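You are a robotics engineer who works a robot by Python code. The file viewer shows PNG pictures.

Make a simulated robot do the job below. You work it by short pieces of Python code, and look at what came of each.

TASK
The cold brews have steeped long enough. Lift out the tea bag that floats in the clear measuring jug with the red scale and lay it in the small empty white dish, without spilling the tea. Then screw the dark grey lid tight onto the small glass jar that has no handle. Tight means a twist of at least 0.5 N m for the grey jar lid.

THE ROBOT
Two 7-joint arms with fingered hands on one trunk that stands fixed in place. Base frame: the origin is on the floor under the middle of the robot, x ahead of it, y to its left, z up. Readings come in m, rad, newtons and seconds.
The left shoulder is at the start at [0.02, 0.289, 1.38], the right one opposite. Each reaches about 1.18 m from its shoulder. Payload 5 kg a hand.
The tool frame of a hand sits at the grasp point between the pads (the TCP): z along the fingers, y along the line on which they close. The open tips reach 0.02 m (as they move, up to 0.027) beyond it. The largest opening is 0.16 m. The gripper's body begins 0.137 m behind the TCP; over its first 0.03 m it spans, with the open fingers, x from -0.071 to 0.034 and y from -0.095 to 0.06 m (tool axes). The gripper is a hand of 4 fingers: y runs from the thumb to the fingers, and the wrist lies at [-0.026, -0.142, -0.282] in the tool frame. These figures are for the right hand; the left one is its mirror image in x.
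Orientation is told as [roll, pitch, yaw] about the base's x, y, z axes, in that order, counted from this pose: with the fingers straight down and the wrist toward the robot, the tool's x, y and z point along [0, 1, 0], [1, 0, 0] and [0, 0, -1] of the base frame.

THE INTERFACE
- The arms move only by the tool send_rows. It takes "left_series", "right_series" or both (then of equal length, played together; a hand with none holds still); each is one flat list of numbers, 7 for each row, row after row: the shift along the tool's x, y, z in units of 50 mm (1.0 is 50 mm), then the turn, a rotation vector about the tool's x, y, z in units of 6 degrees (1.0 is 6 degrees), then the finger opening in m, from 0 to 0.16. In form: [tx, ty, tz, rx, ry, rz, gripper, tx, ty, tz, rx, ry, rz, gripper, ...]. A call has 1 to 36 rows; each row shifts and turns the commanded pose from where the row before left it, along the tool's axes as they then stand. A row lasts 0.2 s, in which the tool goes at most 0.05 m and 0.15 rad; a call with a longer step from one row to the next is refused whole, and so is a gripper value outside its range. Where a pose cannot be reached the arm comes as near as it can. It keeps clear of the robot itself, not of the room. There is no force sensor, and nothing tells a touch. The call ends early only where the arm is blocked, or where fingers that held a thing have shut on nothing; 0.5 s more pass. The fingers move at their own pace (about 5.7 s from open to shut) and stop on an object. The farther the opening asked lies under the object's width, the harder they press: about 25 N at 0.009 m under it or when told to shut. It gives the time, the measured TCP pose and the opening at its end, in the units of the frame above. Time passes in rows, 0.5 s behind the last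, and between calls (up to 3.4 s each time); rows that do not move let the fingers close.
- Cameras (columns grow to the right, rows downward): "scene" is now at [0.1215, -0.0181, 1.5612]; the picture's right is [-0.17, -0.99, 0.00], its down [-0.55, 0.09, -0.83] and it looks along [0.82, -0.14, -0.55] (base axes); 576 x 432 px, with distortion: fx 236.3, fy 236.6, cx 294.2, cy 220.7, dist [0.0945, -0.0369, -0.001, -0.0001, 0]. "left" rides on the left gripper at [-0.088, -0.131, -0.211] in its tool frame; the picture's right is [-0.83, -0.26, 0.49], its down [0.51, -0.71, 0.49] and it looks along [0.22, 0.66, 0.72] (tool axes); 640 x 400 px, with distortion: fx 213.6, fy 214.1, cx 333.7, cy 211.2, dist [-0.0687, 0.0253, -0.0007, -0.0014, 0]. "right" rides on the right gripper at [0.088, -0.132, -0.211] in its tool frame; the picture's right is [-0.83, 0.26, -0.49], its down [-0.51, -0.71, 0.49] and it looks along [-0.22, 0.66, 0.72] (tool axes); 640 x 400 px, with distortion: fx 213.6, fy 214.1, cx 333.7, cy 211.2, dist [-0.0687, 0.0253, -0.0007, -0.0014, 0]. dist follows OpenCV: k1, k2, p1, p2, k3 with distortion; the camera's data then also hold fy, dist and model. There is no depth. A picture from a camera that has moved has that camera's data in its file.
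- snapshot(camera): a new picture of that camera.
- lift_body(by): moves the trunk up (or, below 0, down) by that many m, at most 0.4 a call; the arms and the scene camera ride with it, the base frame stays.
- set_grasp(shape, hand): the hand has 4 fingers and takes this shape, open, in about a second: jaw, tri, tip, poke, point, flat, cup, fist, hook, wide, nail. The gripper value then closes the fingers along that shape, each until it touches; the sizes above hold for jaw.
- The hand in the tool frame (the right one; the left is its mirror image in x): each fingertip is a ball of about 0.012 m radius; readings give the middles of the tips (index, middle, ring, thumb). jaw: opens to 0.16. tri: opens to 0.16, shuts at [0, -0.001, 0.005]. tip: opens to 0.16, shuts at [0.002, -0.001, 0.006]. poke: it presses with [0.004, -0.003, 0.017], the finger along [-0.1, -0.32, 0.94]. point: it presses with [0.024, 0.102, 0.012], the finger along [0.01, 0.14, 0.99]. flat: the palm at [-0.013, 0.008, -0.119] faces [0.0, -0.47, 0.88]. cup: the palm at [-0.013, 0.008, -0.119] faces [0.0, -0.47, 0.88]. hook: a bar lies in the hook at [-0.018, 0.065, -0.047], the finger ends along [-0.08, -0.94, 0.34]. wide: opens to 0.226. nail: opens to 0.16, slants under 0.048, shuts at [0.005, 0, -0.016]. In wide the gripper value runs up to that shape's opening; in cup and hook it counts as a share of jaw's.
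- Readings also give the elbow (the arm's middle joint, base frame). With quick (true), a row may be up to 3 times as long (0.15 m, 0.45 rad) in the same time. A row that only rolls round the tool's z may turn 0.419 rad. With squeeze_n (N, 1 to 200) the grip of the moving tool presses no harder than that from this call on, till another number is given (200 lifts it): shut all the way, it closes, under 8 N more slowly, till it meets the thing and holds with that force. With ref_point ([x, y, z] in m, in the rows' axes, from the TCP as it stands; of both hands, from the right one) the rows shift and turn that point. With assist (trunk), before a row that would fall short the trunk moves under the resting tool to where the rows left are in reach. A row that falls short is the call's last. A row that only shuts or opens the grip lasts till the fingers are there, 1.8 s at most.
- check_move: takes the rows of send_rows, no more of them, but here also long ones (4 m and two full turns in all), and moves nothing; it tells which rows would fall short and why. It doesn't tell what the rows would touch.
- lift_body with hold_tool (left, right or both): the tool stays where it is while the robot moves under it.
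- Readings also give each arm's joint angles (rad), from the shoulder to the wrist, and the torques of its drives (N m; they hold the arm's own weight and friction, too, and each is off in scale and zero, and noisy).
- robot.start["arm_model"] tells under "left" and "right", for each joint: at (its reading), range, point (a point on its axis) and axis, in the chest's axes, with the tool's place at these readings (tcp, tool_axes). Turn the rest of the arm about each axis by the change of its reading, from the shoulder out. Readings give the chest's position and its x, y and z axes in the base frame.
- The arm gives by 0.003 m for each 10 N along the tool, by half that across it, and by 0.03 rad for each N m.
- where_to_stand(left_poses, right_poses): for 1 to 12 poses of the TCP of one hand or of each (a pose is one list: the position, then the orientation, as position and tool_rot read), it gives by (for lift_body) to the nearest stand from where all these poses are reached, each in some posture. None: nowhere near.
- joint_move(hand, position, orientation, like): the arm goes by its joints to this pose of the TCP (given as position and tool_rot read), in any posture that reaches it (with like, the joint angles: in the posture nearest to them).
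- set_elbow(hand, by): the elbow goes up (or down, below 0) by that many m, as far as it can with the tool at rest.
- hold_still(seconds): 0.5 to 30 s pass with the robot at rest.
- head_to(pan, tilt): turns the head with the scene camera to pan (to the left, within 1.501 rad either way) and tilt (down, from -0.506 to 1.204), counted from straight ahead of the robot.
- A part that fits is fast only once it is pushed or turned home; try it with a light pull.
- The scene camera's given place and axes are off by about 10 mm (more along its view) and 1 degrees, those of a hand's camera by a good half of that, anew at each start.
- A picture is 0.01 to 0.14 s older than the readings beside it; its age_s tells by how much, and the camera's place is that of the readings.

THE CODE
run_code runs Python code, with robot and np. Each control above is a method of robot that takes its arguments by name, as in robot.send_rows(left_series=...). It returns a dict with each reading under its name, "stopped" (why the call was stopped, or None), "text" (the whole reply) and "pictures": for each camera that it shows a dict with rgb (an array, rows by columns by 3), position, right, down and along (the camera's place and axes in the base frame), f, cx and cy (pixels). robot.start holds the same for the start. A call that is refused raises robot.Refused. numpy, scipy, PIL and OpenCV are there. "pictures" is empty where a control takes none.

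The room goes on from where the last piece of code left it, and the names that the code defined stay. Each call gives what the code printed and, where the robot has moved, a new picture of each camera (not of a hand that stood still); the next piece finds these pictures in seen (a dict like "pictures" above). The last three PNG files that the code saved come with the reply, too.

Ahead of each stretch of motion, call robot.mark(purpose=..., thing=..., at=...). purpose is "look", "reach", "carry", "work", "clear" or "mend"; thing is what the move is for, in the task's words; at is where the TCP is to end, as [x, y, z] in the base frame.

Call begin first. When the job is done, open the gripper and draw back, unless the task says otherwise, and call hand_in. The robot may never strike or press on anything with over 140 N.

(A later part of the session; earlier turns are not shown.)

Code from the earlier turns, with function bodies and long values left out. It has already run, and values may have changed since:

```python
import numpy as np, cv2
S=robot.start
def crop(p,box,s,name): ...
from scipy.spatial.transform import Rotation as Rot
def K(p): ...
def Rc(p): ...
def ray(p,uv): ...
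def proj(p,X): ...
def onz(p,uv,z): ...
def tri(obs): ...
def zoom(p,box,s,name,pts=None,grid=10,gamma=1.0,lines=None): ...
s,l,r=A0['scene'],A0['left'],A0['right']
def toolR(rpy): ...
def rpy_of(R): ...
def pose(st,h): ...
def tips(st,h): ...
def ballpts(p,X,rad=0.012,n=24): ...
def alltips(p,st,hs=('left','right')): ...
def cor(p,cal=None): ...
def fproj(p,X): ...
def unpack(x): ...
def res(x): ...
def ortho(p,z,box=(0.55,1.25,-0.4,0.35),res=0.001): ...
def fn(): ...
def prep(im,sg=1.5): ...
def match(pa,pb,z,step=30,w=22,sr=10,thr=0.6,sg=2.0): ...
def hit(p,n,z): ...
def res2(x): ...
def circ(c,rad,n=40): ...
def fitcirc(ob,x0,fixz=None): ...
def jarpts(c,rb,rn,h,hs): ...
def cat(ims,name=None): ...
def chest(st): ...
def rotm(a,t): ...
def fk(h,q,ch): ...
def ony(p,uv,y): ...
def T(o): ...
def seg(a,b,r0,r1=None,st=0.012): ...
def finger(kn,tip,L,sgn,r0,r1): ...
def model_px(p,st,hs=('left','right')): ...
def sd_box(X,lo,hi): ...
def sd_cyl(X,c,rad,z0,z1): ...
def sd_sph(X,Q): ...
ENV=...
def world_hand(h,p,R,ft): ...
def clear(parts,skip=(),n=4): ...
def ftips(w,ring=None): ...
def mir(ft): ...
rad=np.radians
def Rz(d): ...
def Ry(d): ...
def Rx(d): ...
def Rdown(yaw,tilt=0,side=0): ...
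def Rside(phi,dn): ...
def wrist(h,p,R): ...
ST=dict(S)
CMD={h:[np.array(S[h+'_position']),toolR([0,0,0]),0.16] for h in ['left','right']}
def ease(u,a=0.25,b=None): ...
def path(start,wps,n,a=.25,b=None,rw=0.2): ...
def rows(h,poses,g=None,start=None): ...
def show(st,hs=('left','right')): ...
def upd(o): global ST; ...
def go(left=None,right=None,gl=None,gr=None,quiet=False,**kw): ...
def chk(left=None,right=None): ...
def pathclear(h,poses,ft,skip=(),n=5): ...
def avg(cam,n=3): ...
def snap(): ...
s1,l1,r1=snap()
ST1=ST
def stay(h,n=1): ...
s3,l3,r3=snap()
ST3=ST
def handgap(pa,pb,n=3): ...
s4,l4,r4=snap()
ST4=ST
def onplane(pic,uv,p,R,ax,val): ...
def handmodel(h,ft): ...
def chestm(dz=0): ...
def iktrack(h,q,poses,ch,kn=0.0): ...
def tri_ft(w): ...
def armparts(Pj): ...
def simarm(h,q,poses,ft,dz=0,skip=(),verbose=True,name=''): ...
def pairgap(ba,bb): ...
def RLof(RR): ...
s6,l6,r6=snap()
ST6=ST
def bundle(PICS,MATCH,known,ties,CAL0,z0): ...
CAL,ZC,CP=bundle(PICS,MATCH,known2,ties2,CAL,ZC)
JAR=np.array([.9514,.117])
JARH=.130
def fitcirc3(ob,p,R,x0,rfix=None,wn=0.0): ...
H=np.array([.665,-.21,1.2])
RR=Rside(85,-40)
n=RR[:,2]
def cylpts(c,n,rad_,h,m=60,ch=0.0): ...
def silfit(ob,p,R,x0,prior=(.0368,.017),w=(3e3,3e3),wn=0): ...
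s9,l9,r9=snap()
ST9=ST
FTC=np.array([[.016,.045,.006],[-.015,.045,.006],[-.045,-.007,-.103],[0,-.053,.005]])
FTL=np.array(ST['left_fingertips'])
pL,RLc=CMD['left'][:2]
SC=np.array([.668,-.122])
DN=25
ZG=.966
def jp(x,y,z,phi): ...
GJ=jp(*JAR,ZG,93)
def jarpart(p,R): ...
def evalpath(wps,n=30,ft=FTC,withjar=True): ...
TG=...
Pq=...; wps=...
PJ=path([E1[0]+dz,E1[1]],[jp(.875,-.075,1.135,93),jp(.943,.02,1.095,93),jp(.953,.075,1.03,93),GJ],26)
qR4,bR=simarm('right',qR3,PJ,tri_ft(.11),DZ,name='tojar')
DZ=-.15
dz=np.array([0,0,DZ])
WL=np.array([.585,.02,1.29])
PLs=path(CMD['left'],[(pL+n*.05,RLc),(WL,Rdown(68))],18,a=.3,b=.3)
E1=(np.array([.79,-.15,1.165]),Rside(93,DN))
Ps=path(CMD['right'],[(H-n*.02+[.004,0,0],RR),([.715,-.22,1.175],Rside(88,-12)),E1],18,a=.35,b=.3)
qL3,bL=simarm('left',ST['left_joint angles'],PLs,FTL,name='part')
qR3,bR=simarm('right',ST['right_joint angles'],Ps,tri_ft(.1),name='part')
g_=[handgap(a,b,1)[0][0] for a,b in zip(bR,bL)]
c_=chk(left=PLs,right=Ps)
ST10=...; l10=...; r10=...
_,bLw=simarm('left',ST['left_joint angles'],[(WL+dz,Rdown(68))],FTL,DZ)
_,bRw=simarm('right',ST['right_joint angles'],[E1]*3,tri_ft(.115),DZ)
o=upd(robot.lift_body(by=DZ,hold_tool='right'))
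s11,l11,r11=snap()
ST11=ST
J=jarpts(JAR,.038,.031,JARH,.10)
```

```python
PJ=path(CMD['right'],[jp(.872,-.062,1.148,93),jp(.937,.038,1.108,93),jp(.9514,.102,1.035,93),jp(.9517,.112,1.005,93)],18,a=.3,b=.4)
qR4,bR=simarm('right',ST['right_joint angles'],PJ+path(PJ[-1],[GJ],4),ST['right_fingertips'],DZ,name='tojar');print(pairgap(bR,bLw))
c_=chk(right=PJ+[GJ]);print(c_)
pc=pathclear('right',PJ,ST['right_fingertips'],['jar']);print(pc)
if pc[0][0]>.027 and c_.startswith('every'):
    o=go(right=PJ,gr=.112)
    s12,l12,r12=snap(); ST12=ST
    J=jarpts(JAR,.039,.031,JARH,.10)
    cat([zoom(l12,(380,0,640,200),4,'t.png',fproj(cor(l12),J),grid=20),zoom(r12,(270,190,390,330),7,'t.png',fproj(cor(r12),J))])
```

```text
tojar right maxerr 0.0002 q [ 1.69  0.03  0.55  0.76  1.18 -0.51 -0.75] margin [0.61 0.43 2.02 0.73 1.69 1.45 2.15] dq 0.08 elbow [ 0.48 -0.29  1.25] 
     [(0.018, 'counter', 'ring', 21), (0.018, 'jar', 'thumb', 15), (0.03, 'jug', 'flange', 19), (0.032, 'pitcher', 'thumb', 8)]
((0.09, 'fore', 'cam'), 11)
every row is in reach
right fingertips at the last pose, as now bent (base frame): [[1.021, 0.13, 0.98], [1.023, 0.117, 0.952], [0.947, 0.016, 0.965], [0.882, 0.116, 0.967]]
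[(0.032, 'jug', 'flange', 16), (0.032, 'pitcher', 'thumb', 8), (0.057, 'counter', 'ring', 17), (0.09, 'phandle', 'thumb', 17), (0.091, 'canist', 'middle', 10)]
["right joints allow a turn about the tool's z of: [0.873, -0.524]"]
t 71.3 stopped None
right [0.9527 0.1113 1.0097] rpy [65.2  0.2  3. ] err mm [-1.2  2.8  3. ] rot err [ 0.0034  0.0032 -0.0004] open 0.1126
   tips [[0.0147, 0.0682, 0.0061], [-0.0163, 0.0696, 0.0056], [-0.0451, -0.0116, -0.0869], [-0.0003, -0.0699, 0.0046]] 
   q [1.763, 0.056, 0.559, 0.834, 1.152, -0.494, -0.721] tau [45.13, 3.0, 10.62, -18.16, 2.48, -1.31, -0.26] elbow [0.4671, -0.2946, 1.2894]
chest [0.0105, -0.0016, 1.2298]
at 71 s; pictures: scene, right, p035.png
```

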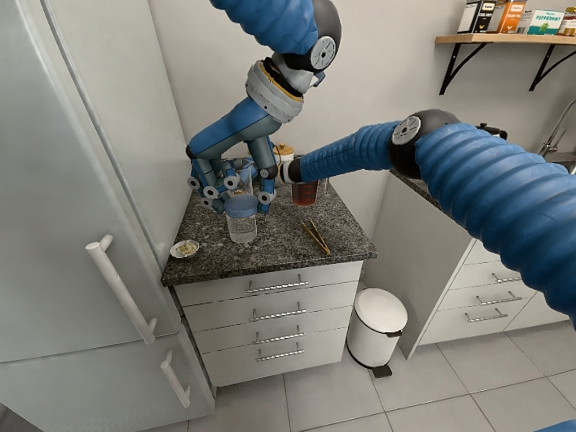

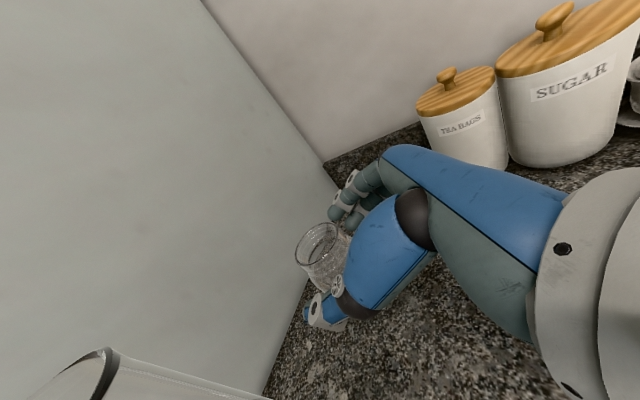

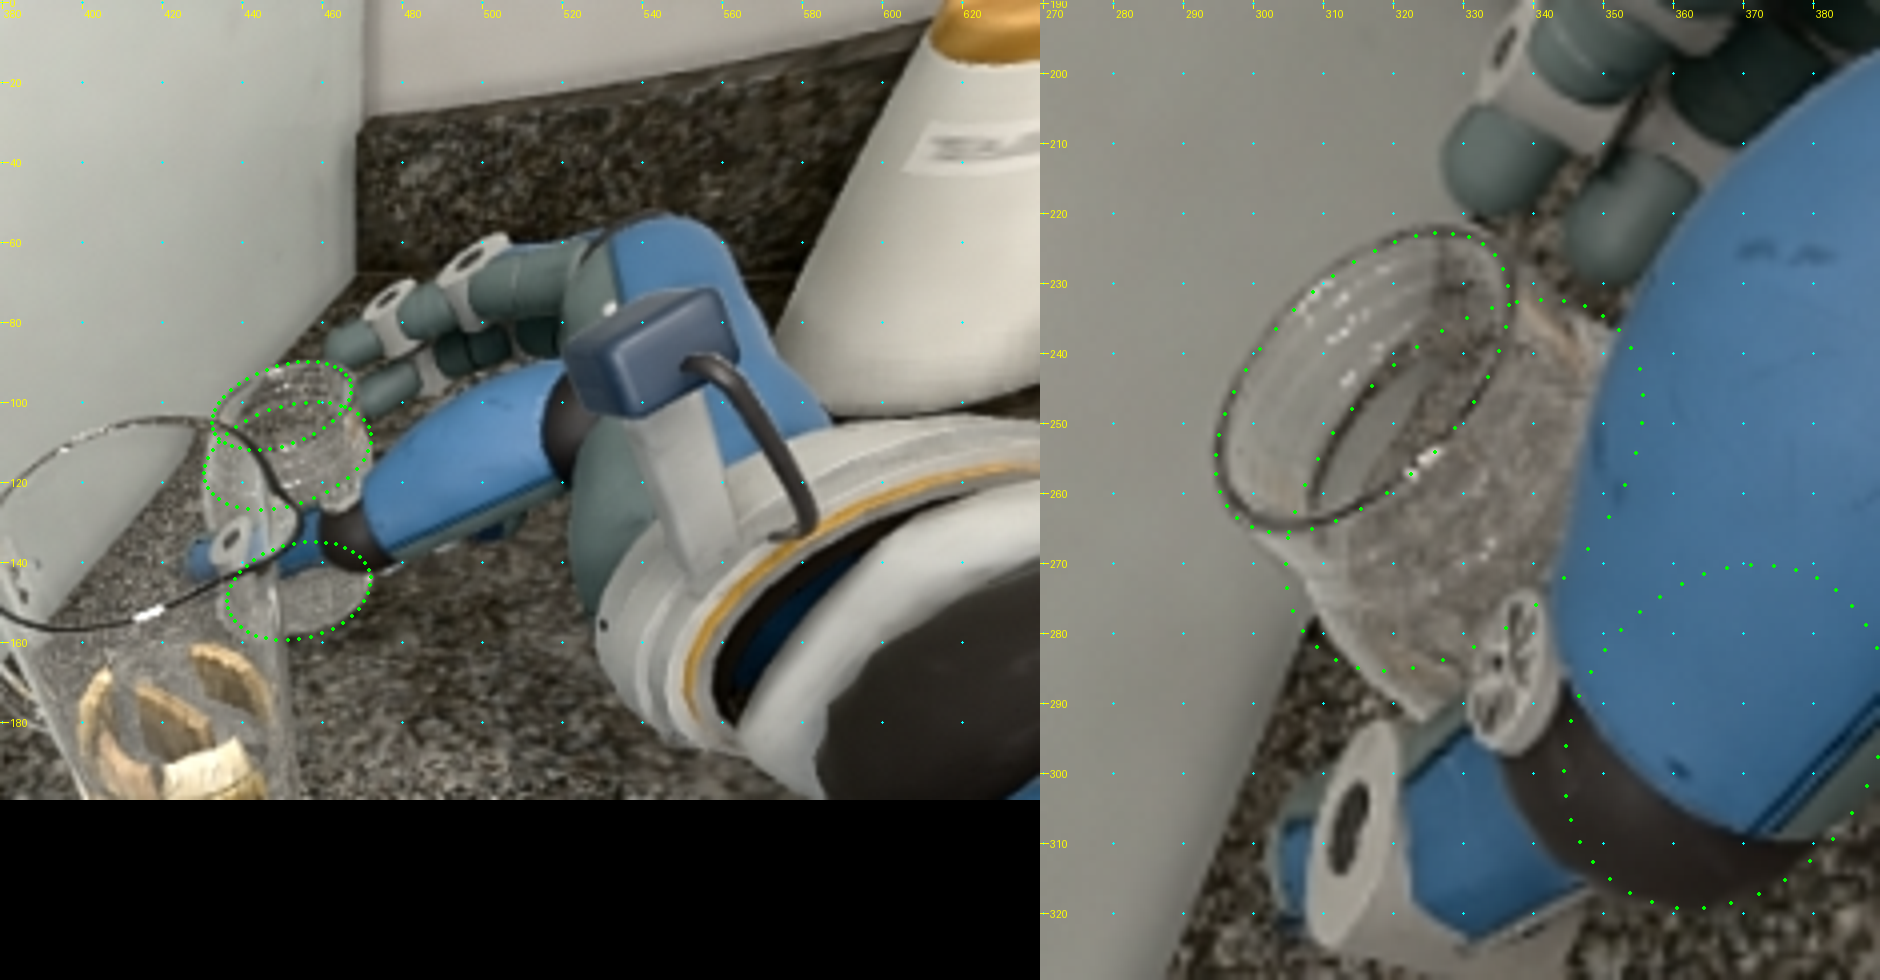

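```python
ER=np.array([-.0012,.0022,.0025])
GJc=(GJ[0]-ER,GJ[1])
Pd=path(CMD['right'],[GJc],7,a=.4,b=.6)
o=go(right=Pd+[Pd[-1]]*2,gr=[.094]*7+[0,0],squeeze_n=200)
s13,l13,r13=snap(); ST13=ST
cat([zoom(l13,(400,60,540,200),7,'t.png',fproj(cor(l13),J),grid=20),zoom(r13,(260,180,380,320),7,'t.png',fproj(cor(r13),J))])
```

```text
["right joints allow a turn about the tool's z of: [0.873, -0.349]"]
t 75.7 stopped None
right [0.9549 0.1122 0.9654] rpy [65.1  0.1  3. ] err mm [0.1 0.9 0.2] rot err [0.0014 0.0021 0.0006] open 0.0668
   tips [[0.0158, 0.0434, 0.0059], [-0.0163, 0.0431, 0.0055], [-0.0448, -0.0066, -0.1021], [0.0002, -0.0516, 0.0054]] 
   q [1.684, 0.042, 0.572, 0.77, 1.147, -0.501, -0.752] tau [45.79, 2.28, 10.31, -17.13, 2.46, -1.62, -0.19] elbow [0.4676, -0.2915, 1.253]
chest [0.0107, -0.0015, 1.2298]
at 76 s; pictures: scene, right, p036.png
```

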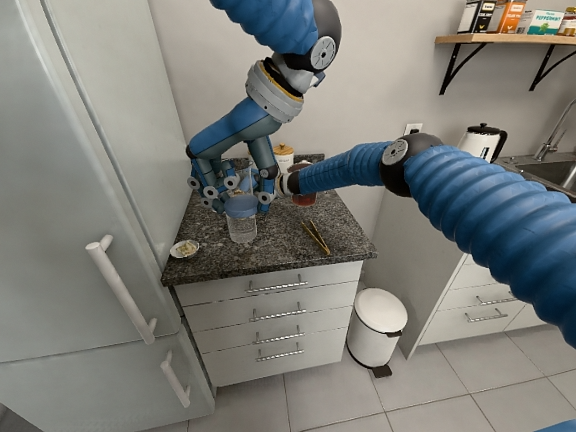

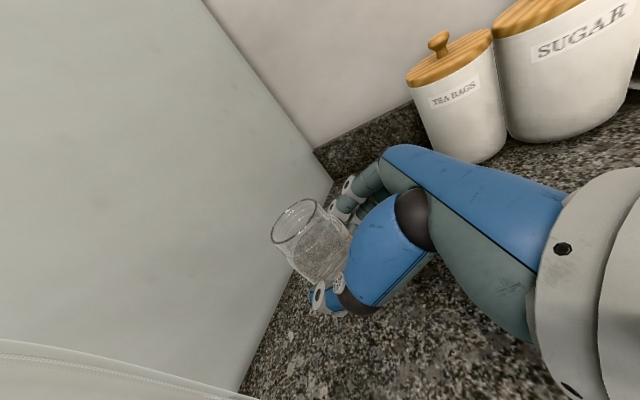

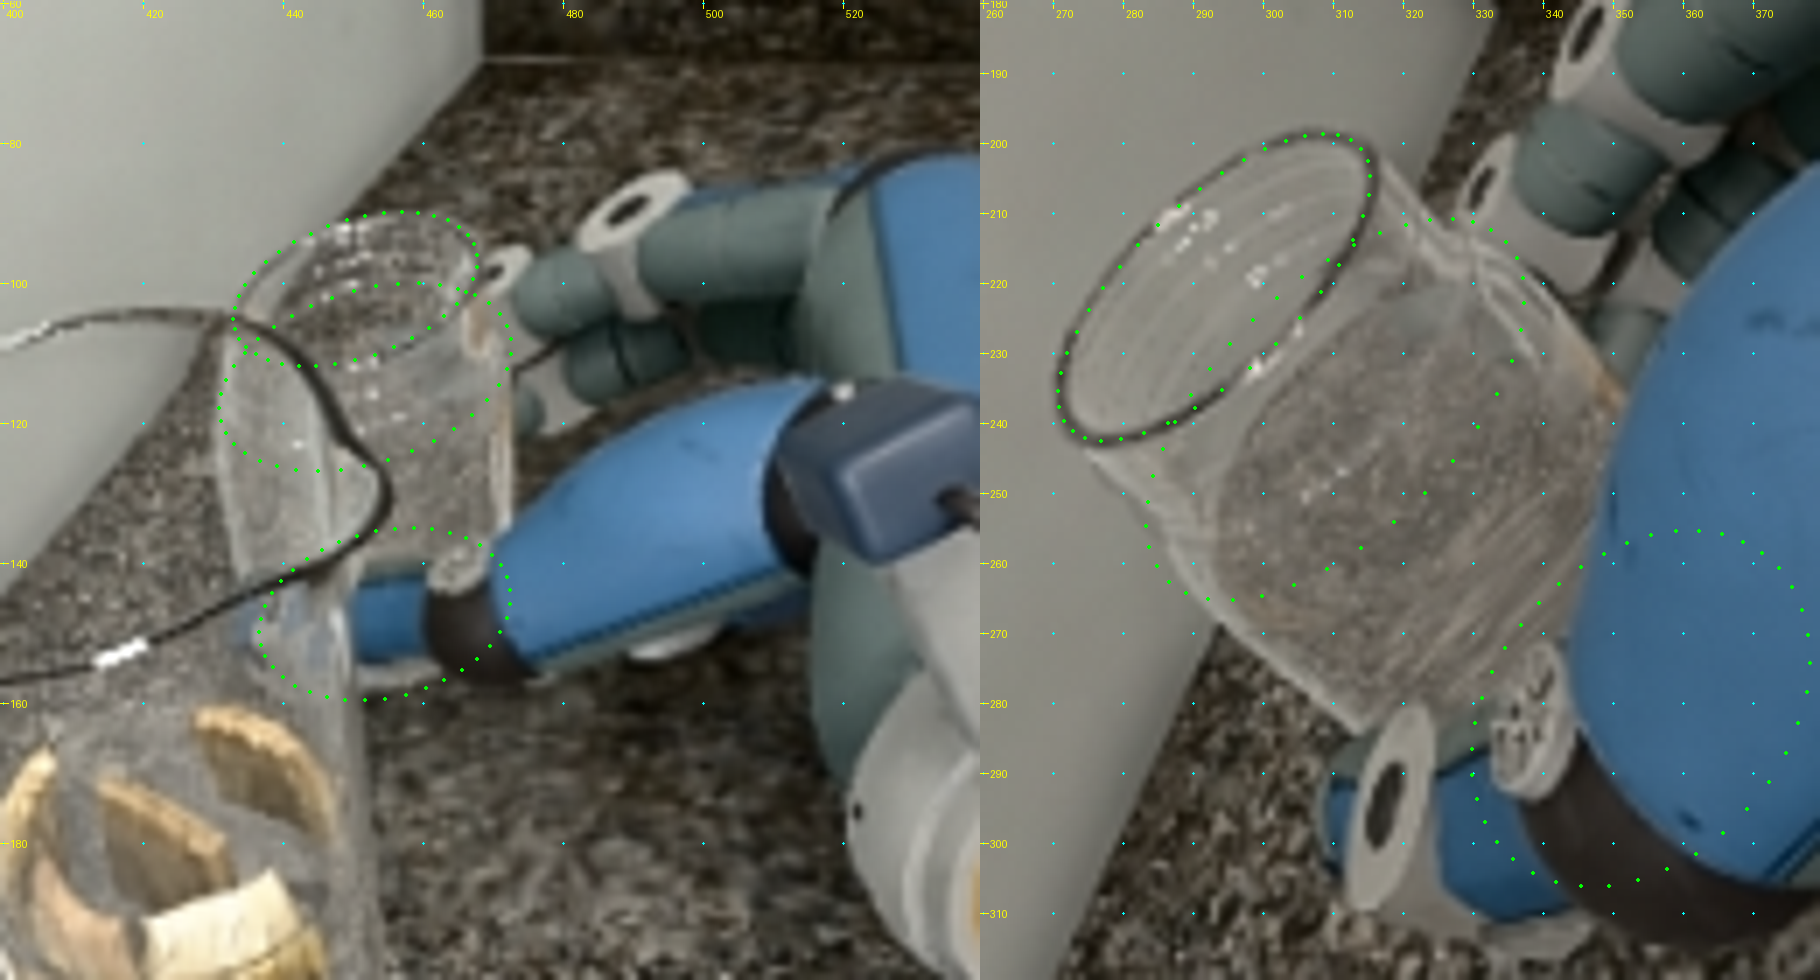

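```python
p13,R13=pose(ST13,'right');JB_T=(np.r_[JAR,ZC]-p13)@R13;JT_T=(np.r_[JAR,ZC+JARH]-p13)@R13;JN_T=R13[2].copy();print(JB_T,JT_T)
SC=np.array([.668,-.122])
WB=[(.9514,.108,1.03,93),(.925,.02,1.125,93),(.845,-.095,1.14,94),(.735,-.133,1.085,92),(SC[0]+.014,SC[1]-.003,1.015,90),(SC[0]+.002,SC[1]-.001,ZG+.012,90)]
PB=path(CMD['right'],[jp(*w) for w in WB],30,a=.3,b=.3)
qR5,bR=simarm('right',ST['right_joint angles'],PB,ST['right_fingertips'],DZ,['jar'],name='bring')
for b,(p,R) in zip(bR,PB): b['JAR']=jarpart(p,R)
g_=pairgap(bR,bLw);print(g_,min(clear({'J':b['JAR']},['jar','counter'],1) for b in bR))
c_=chk(right=PB);print(c_)
if g_[0][0]>.03 and c_.startswith('every'):
    robot.mark(purpose='carry',thing='small glass jar, to where both hands reach it',at=list(map(float,jp(*SC,ZG,90)[0])))
    o=go(right=PB,gr=0)
    s14,l14,r14=snap(); ST14=ST
    def jarw(st,top=None):
        p,R=pose(st,'right');return p+((jarpts(JAR,.038,.031,JARH,.10)-p13)@R13)@R.T
    J=jarw(ST)
    cat([zoom(r14,(260,180,380,320),7,'t.png',fproj(cor(r14),J)),zoom(s14,(260,190,350,290),9,'t.png',fproj(cor(s14),J))])
    zoom(l14,(280,180,640,400),4,fn(),fproj(cor(l14),J),grid=20)
```

```text
[-0.048  -0.0031  0.0278] [ 0.0699 -0.0034 -0.027 ]
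bring right maxerr 0.0002 q [ 1.47  1.12  1.33  1.97  1.35  0.06 -1.8 ] margin [0.72 0.44 1.23 0.54 1.34 1.43 1.12] dq 0.19 elbow [ 0.25 -0.68  1.2 ] 
     [(0.02, 'counter', 'ring', 0), (0.02, 'tongs', 'ring', 29), (0.029, 'jug', 'flange', 2), (0.04, 'pitcher', 'cam', 0)]
((0.086, 'fore', 'cam'), 7) [(0.036, 'tongs', 'J')]
every row is in reach
right fingertips at the last pose, as now bent (base frame): [[0.714, -0.113, 0.993], [0.714, -0.126, 0.964], [0.664, -0.236, 0.984], [0.619, -0.12, 0.979]]
["right joints allow a turn about the tool's z of: [6.283, -3.316]"]
t 82.3 stopped None
right [ 0.6722 -0.1262  0.9812] rpy [64.9  0.2 -0.1] err mm [0.2 0.4 1.5] rot err [-0.0015  0.004  -0.002 ] open 0.0658
   tips [[0.0147, 0.043, 0.006], [-0.0163, 0.0431, 0.0055], [-0.045, -0.0052, -0.1029], [0.0002, -0.0516, 0.0054]] 
   q [1.927, 0.984, 0.754, 1.977, 1.754, -0.206, -2.033] tau [33.06, -5.01, 20.71, 2.63, 0.04, -4.8, 0.27] elbow [0.2796, -0.6481, 1.2959]
chest [0.0092, -0.0033, 1.2282]
at 82 s; pictures: scene, right, p037.png, p038.png
```

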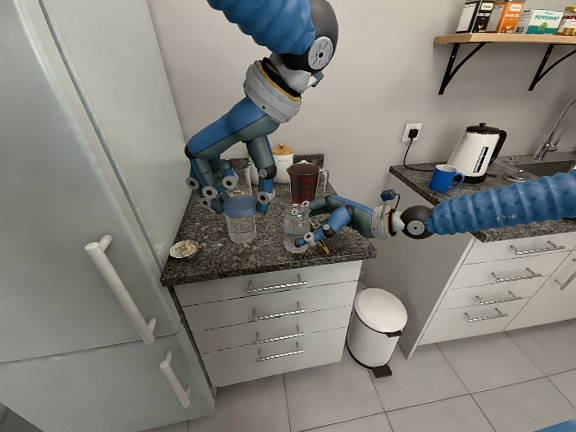

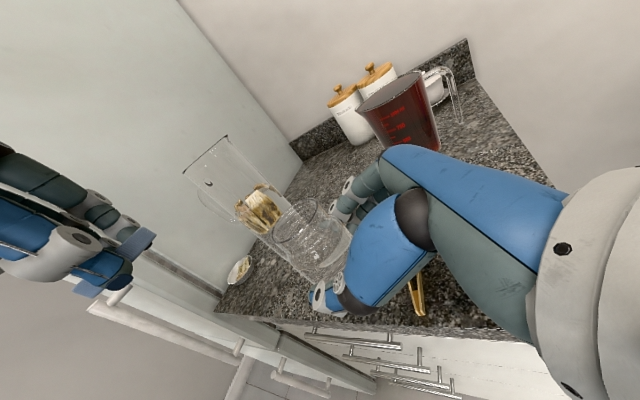

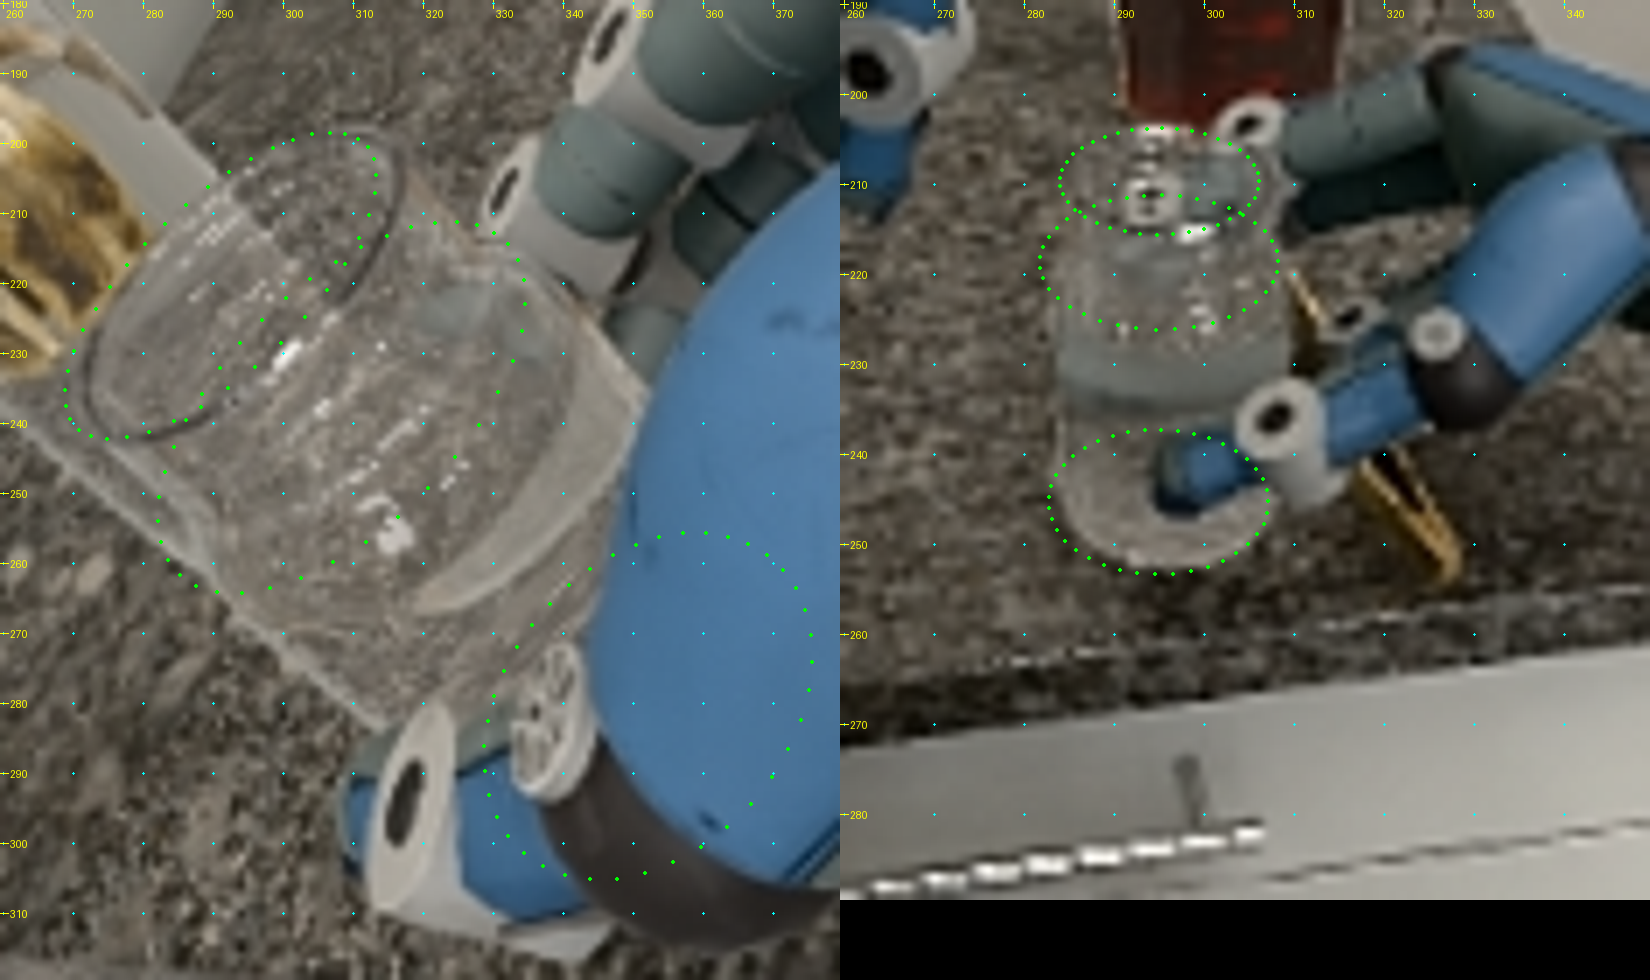

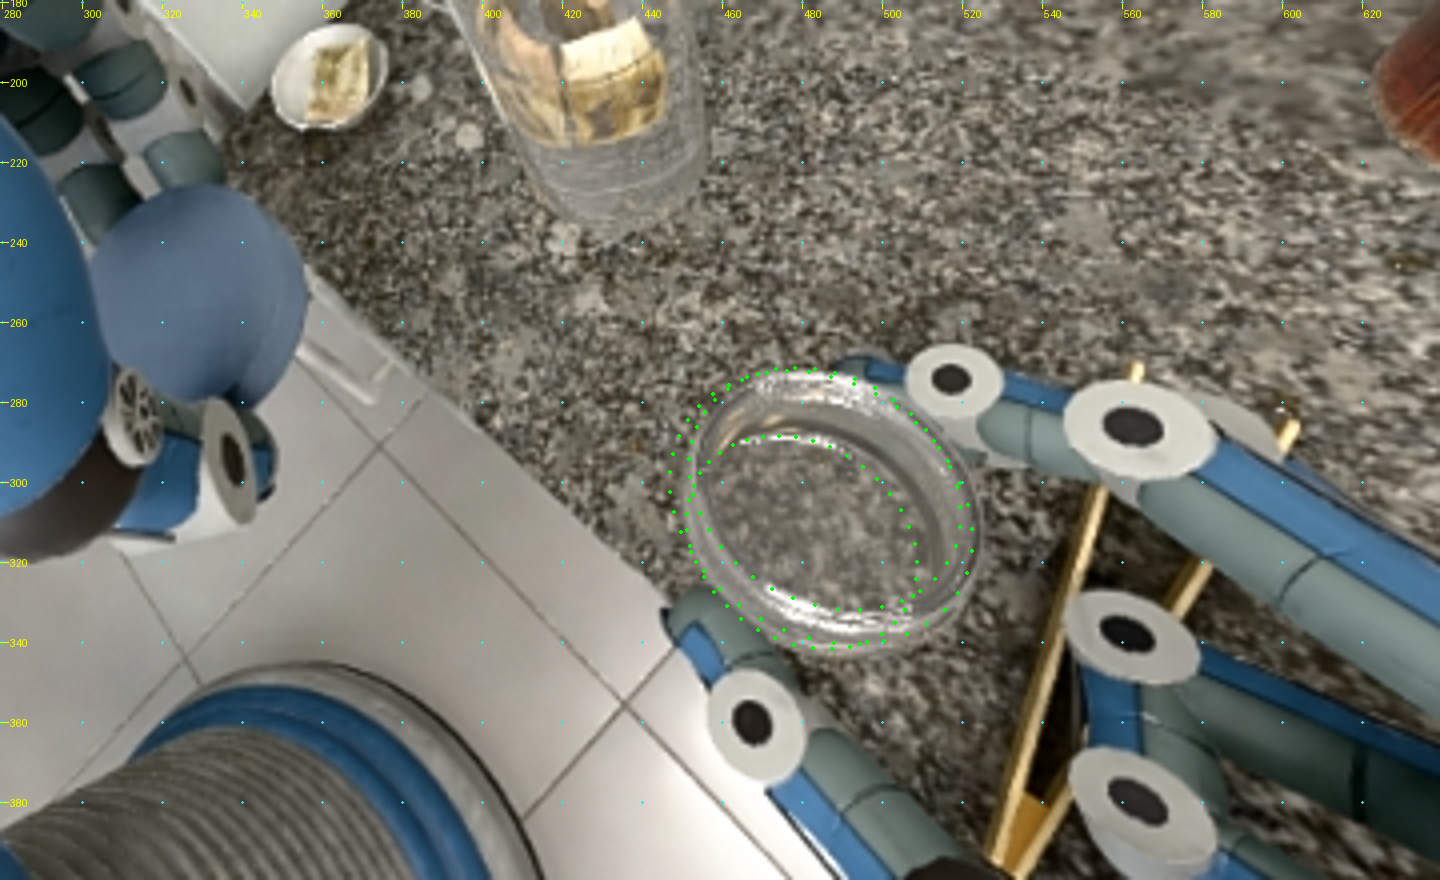

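```python
def camtool(pic,st):
    p,R=pose(st,pic['cam']);return np.r_[(pic['position']-p)@R,Rot.from_matrix(R.T@Rc(pic)).as_rotvec()]
CT={}
for h,lst in (('right',[(r,S),(r1,ST1),(r3,ST3),(r4,ST4),(r6,ST6),(r9,ST9),(r10,ST10),(r11,ST11),(r12,ST12),(r13,ST13),(r14,ST14)]),('left',[(l,S),(l1,ST1),(l3,ST3),(l6,ST6),(l9,ST9),(l10,ST10),(l11,ST11),(l12,ST12),(l13,ST13),(l14,ST14)])):
    a=np.array([camtool(*x) for x in lst]);CT[h]=np.median(a,0);print(h,CT[h]);print(((a-CT[h])*1000).round(1))
zoom(l14,(435,255,540,360),10,fn())
zoom(r14,(55,205,170,310),10,fn(),gamma=.7)
cat([zoom(s14,(210,185,275,230),14,'t.png'),zoom(l14,(295,215,365,290),12,'t.png')])
```

```text
right [ 0.0878 -0.133  -0.2107 -0.5421  0.8812  2.5102]
[[ 1.1  0.   0.  -1.3  2.2 -1.9]
 [-0.7 -1.2 -0.2  0.1  1.3 -2.4]
 [-0.4 -0.2  0.  -1.6 -1.2 -0.5]
 [ 0.   1.3  0.2  0.7  0.   0.4]
 [ 0.8  1.5  1.6 -1.4 -0.6 -2.2]
 [-0.2  0.4 -0.4 -0.8  1.4  0.3]
 [ 1.1  0.1  0.6  0.   0.5  4.6]
 [ 0.9 -0.1  0.6  1.2  0.7  2.4]
 [-0.9  1.8 -0.6  2.1 -0.  -0.7]
 [ 0.5 -0.6 -0.7  2.7 -0.4  0.2]
 [-0.5 -0.4 -1.4 -2.6 -0.   0. ]]
left [-0.0876 -0.1312 -0.2109 -0.5409 -0.8801 -2.5091]
[[ 0.9 -1.4  0.6  0.7 -1.9  2.6]
 [ 0.2  0.7 -1.4  1.5  0.   1.1]
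 [ 0.2  0.6 -1.3  1.4 -0.   1.2]
 [-0.5 -0.1  0.2  3.3  1.   0.4]
 [-0.4  0.5 -0.8  0.4 -0.3 -3.8]
 [ 0.3 -0.4  1.2 -3.   1.3 -2.3]
 [-1.2 -0.1 -0.2 -2.3  0.2 -2.1]
 [-1.  -0.3 -0.2 -1.3  0.3 -0.4]
 [ 0.   0.3  0.7 -0.4 -1.2 -0. ]
 [-0.   0.1  0.7 -0.9 -1.5  0. ]]
at 82 s; pictures: p039.png, p040.png, p041.png
```

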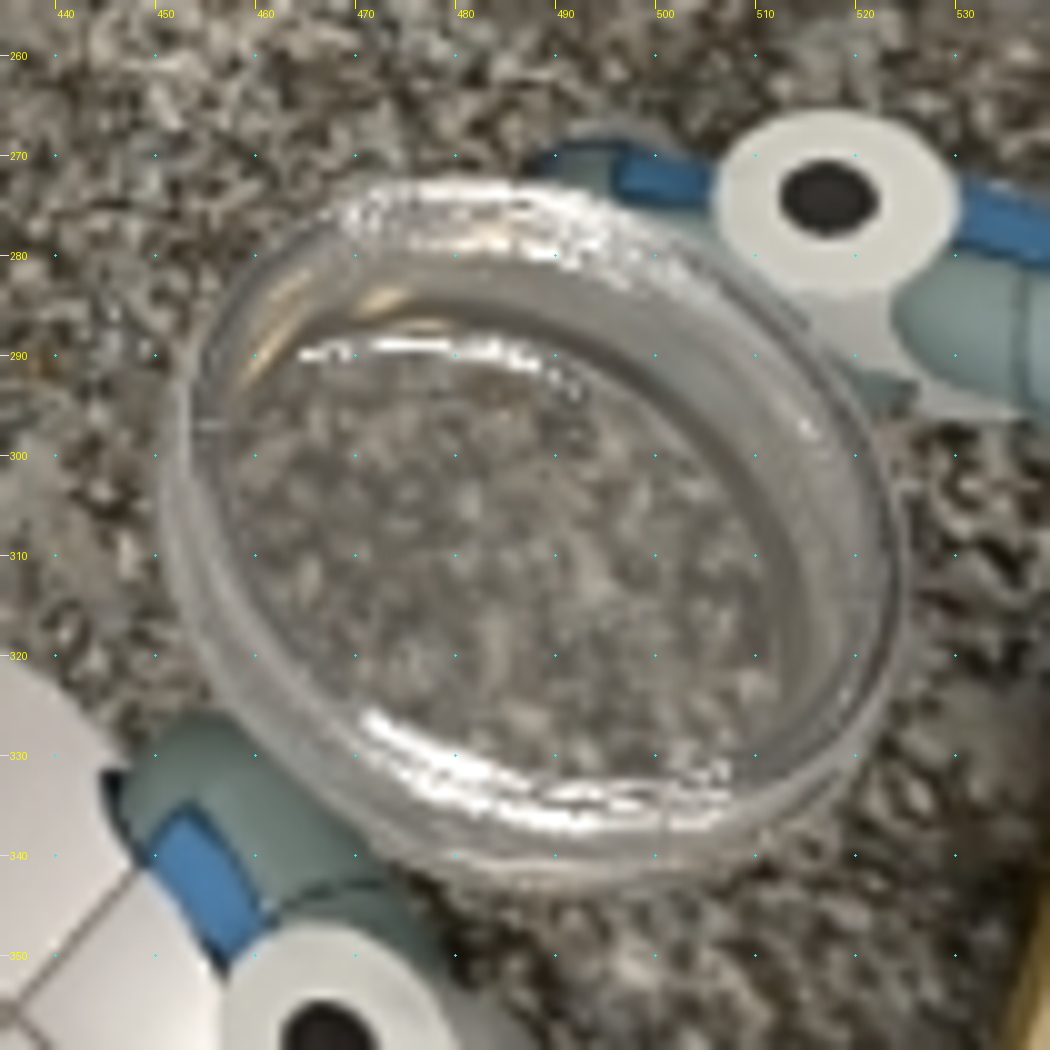

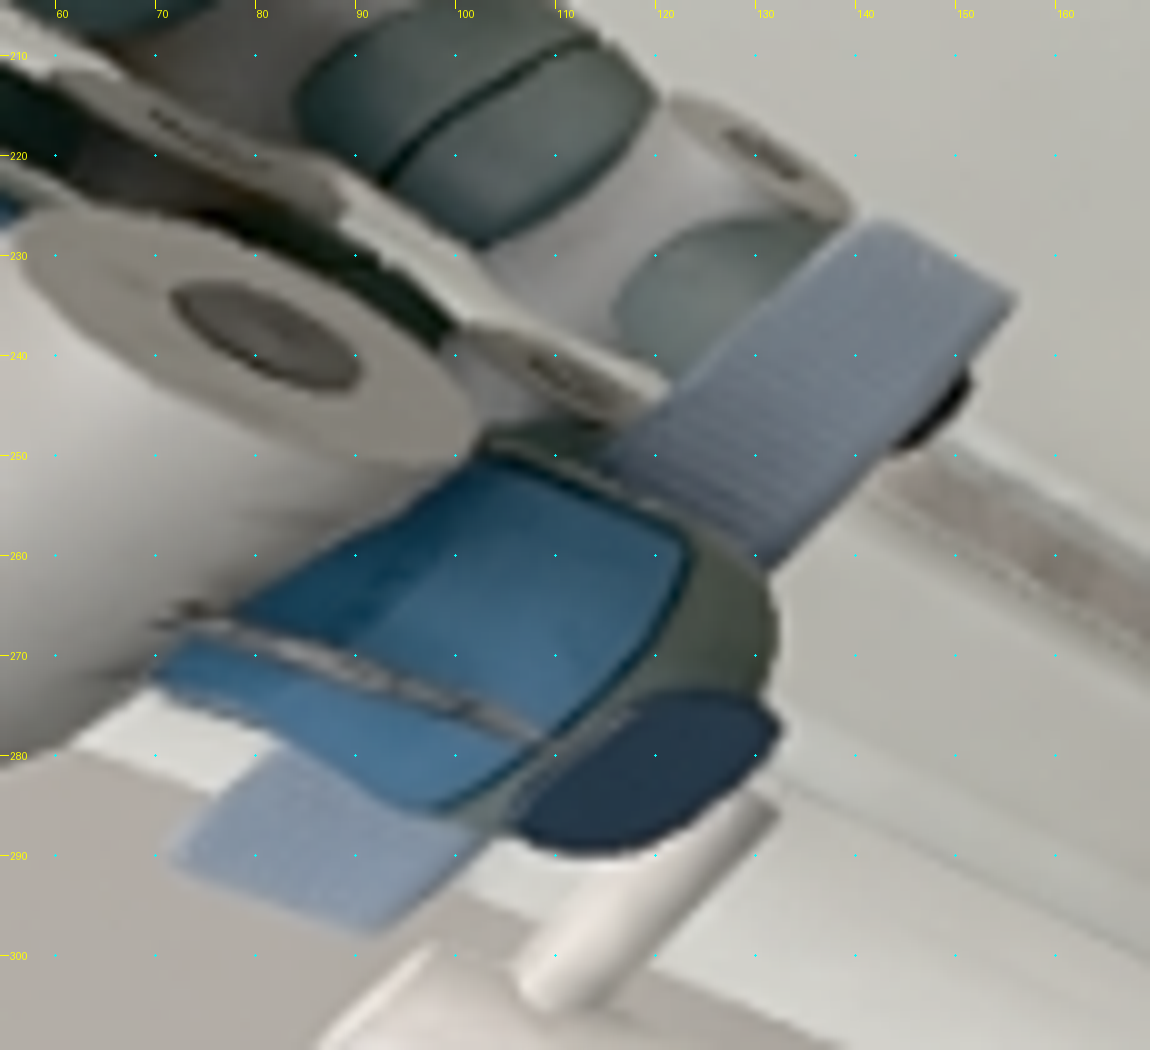

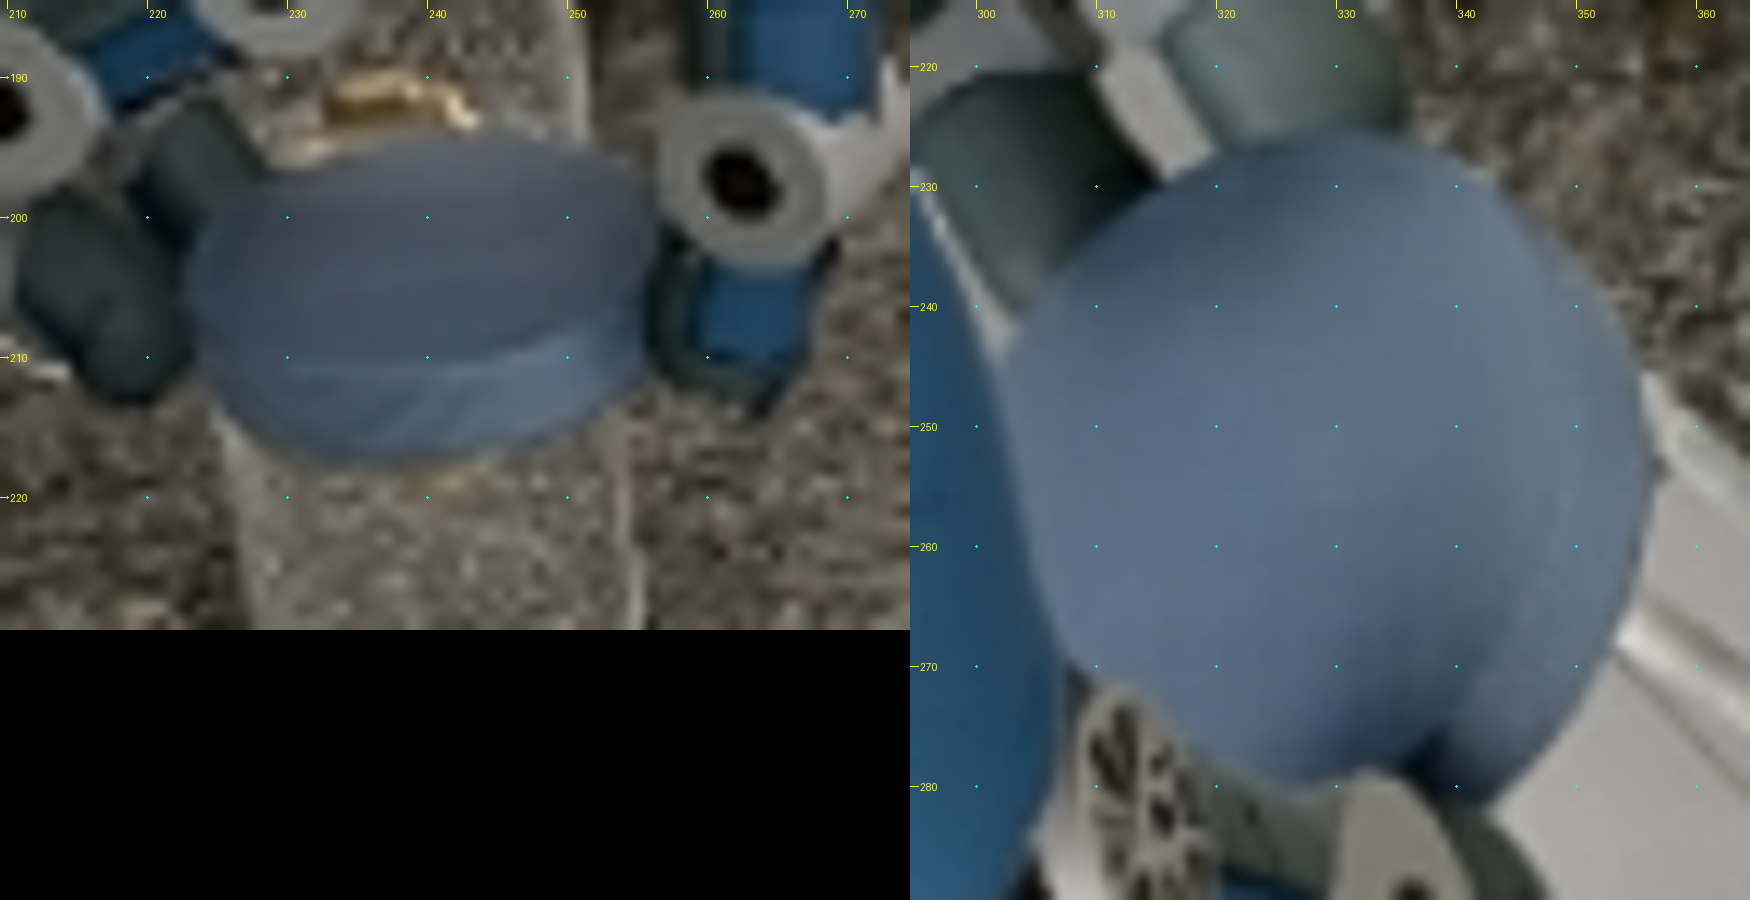

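```python
def fuse(pic,st):
    h=pic['cam'];p,R=pose(st,h);t=CT[h][:3];Q=Rot.from_rotvec(CT[h][3:]).as_matrix()
    R2=Rc(pic)@Q.T;Rm=Rot.from_matrix([R,R2]).mean().as_matrix();pm=.65*p+.35*(pic['position']-Rm@t)
    q=dict(pic);q['position']=pm+Rm@t;q['right'],q['down'],q['along']=(Rm@Q).T;return q,pm,Rm
lf,pl,Rl=fuse(l14,ST14);rf,pr,Rr=fuse(r14,ST14)
LIDL=[(302.3,245),(306,238),(313,231.5),(321,226.8),(330,225.4),(338,227.3),(344,231),(350,238),(355,246),(356.5,254),(354.5,264.5),(350,274),(344,281)]
ob=[(lf,LIDL),(rf,[(116,249),(125,240.7),(134,232.5),(140,227),(149,229.7),(155.8,234.3),(151,240.5),(142,251.3),(133,260.3),(101,290),(92,297.5),(82,294.8),(72,290.5),(77,284),(81,280)]),
(s14,[(231,196.7),(237,194.8),(244,194),(251,195.2),(255.5,198),(224,212),(228,216),(235,217.8),(243,217.3),(250,214.8),(254.5,211.7)])]
x,e=silfit(ob,pl,Rl,[0,-.004,.005,0,0,.0368,.017],prior=(.0366,.016),w=(500,500));print(x,e)
x2,e2=silfit(ob[1:2],pl,Rl,x,prior=(x[5],x[6]),w=(5000,500));print(x2,e2)
LIDT=x.copy()
jo=[(lf,[(453.7,295),(456,287),(462,280),(482,273.5),(495,276),(507,282.5),(516,291),(522,302),(523.7,313),(521.5,323),(515,331),(503,336),(492,336.3),(480,333.5),(470,328),(460,317),(455,306)]),
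(rf,[(271.6,233),(273,227),(286,211),(297,201.5),(309,198.5),(315.8,204),(313.5,214),(307,223.5),(299.5,231),(288,239.3),(280,242.3),(273.5,240)]),(s14,[(294,204),(298.5,215.5)])]
print(fitcirc3(jo,np.zeros(3),np.eye(3),[.67,-.123,1.055,0,0,.031]),fitcirc(jo,[.67,-.123,1.055,.031]))
rf13,p13f,R13f=fuse(r13,ST13)
print('predicted top',pr+Rr@((np.r_[JAR,ZC+JARH]-p13f)@R13f),'axis',Rr@R13f[2],'dz',pr[2]-p13f[2])
print(fitcirc([(rf13,[(271,233),(273,226.5),(286,210.5),(297,201.8),(308,198.5),(315.6,204),(313,214.5),(307,223.5),(299,231.5),(288,239.5),(279,242.6),(273,240.3)])],[.95,.117,1.04,.031],ZC+JARH))
```

```text
[-0.0009 -0.0025  0.0051 -0.0243 -0.056   0.0373  0.0161] [-0.8  0.2  0.2  0.5  0.3  0.1  0.5 -0.5  0.1  0.5  0.2  0.2  0.1 -0.1
  0.1  0.3  0.5 -0.1 -0.5 -0.6  0.4  0.3 -0.2 -0.2  0.5 -0.2 -0.3  0.1
 -0.4 -0.4 -0.3 -0.6 -0.6 -0.  -0.2  0.   0.1 -0.1 -0.3  0.4  0.1 -0.
 -0. ]
[-0.0006 -0.0018  0.0045 -0.0243 -0.0236  0.0373  0.0158] [-0.2 -0.   0.   0.1  0.1 -0.1 -0.2  0.3  0.1 -0.3  0.2  0.4 -0.4 -0.2
  0.1  0.  -0.2 -0.  -0. ]
(array([ 0.668 , -0.1249,  1.0565,  0.007 ,  0.0132,  0.0314]), np.float64(0.0016429138391795342)) (array([ 0.668 , -0.1249,  1.0565,  0.0312]), np.float64(0.0016856130854632327))
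predicted top [ 0.6692 -0.1214  1.0556] axis [0.0026 0.0046 1.    ] dz 0.01546704455784309
(array([0.9513, 0.1155, 1.0401, 0.0313]), np.float64(0.0009393414605022056))
at 82 s; pictures: none, as the robot has not moved
```

```python
LT=np.array([-.0008,-.003,.005]);LNn=np.array([-.024,-.045,1.]);LNn/=np.linalg.norm(LNn)
def lidpose(c,yaw):
    C=Rot.from_rotvec(np.cross(LNn,[0,0,1.])).as_matrix();R=Rdown(yaw)@C;return (np.array(c)-R@LT,R)
EL=np.array([-.0015,.0015,.001]);Y0=66
JC=np.array([.668,-.1245])
hv=lidpose(np.r_[JC,1.057]-EL,Y0)
PLh=path(CMD['left'],[lidpose([.648,-.092,1.098],Y0),hv],14,a=.35,b=.5)
PRd=path(CMD['right'],[(CMD['right'][0]-[0,0,.0163],CMD['right'][1])],7,a=.3,b=.7);PRd+= [PRd[-1]]*7
qL5,bL=simarm('left',ST['left_joint angles'],PLh,FTL,DZ,['jar'],name='hover');_,bR=simarm('right',ST['right_joint angles'],PRd,ST['right_fingertips'],DZ,['jar']);g_=pairgap(bR,bL);print(g_)
c_=chk(left=PLh+[lidpose(np.r_[JC,1.036],y) for y in range(Y0,-50,-8)]);print(c_)
if g_[0][0]>.02 and c_.startswith('every'):
    robot.mark(purpose='carry',thing='dark grey lid onto the small glass jar',at=list(map(float,lidpose(np.r_[JC,1.04],Y0)[0])))
    o=go(left=PLh,right=PRd,gl=0,gr=0)
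    s15,l15,r15=snap(); ST15=ST
    def overlay(s_,l_,r_,st,big=True):
        lf,pl,Rl=fuse(l_,st);rf,pr,Rr=fuse(r_,st)
        X=np.vstack([pl+cylpts(LT,LNn,.0373,.016,36)@Rl.T,circ(np.r_[JC,1.040],.0312,24)])
        print('lid centre',pl+Rl@LT,'normal',Rl@LNn)
        cat([zoom(rf,(245,170,345,280),8,'t.png',fproj(cor(rf),X)),zoom(s_,(265,180,325,245),14,'t.png',fproj(cor(s_),X))])
    overlay(s15,l15,r15,ST)
```

```text
hover left maxerr 0.0005 q [ 2.14 -0.4   0.96  0.99  1.98  1.74 -0.89] margin [0.41 0.   1.61 0.89 0.66 0.26 2.1 ] dq 0.07 elbow [0.38 0.09 1.43] 
     [(0.041, 'pitcher', 'index', 6), (0.106, 'phandle', 'index', 4), (0.127, 'tongs', 'thumb', 13), (0.132, 'counter', 'thumb', 13)]
 right maxerr 0.0000 q [ 1.88  0.98  0.77  1.95  1.69 -0.23 -1.99] margin [1.04 1.38 1.8  0.54 1.11 1.77 0.97] dq 0.06 elbow [ 0.29 -0.65  1.28] 
     [(0.004, 'tongs', 'ring', 6), (0.014, 'counter', 'ring', 6), (0.103, 'pitcher', 'index', 0), (0.146, 'jug', 'middle', 0)]
((0.043, 'thumb', 'thumb'), 13)
every row is in reach
left fingertips at the last pose, as now bent (base frame): [[0.688, -0.166, 1.037], [0.711, -0.143, 1.038], [0.693, -0.087, 1.145], [0.635, -0.088, 1.035]]
["left joints allow a turn about the tool's z of: [2.094, -0.175]", "right joints allow a turn about the tool's z of: [6.283, -3.142]"]
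t 85.6 stopped None
left [ 0.6681 -0.1207  1.0604] rpy [ 1.2 -2.8 66.2] err mm [-1.9  2.5 -0.7] rot err [ 0.0025 -0.0044  0.0035] open 0.063
   tips [[-0.0154, 0.0424, 0.007], [0.0154, 0.0413, 0.0061], [0.0452, -0.0061, -0.1022], [-0.0013, -0.0514, 0.0054]] 
   q [2.173, -0.394, 0.93, 1.026, 2.016, 1.714, -0.887] tau [58.56, 17.32, 8.99, -9.46, -2.84, 2.08, 0.36] elbow [0.3617, 0.0889, 1.441]
right [ 0.6707 -0.1273  0.9651] rpy [64.9  0.1 -0.1] err mm [-1.3 -0.7  1.7] rot err [-0.0015  0.002  -0.002 ] open 0.0651
   tips [[0.0155, 0.0432, 0.0075], [-0.0143, 0.0436, 0.0059], [-0.045, -0.0052, -0.1029], [0.0002, -0.0516, 0.0054]] 
   q [1.904, 0.974, 0.745, 1.97, 1.765, -0.232, -2.056] tau [31.03, -4.5, 19.14, 2.4, -0.14, -4.0, 0.09] elbow [0.2848, -0.6454, 1.2948]
chest [0.0095, -0.0055, 1.2285]
lid centre [ 0.6679 -0.1236  1.0559] normal [ 0.0056  0.0023 -1.    ]
at 86 s; pictures: scene, right, left, p042.png
```

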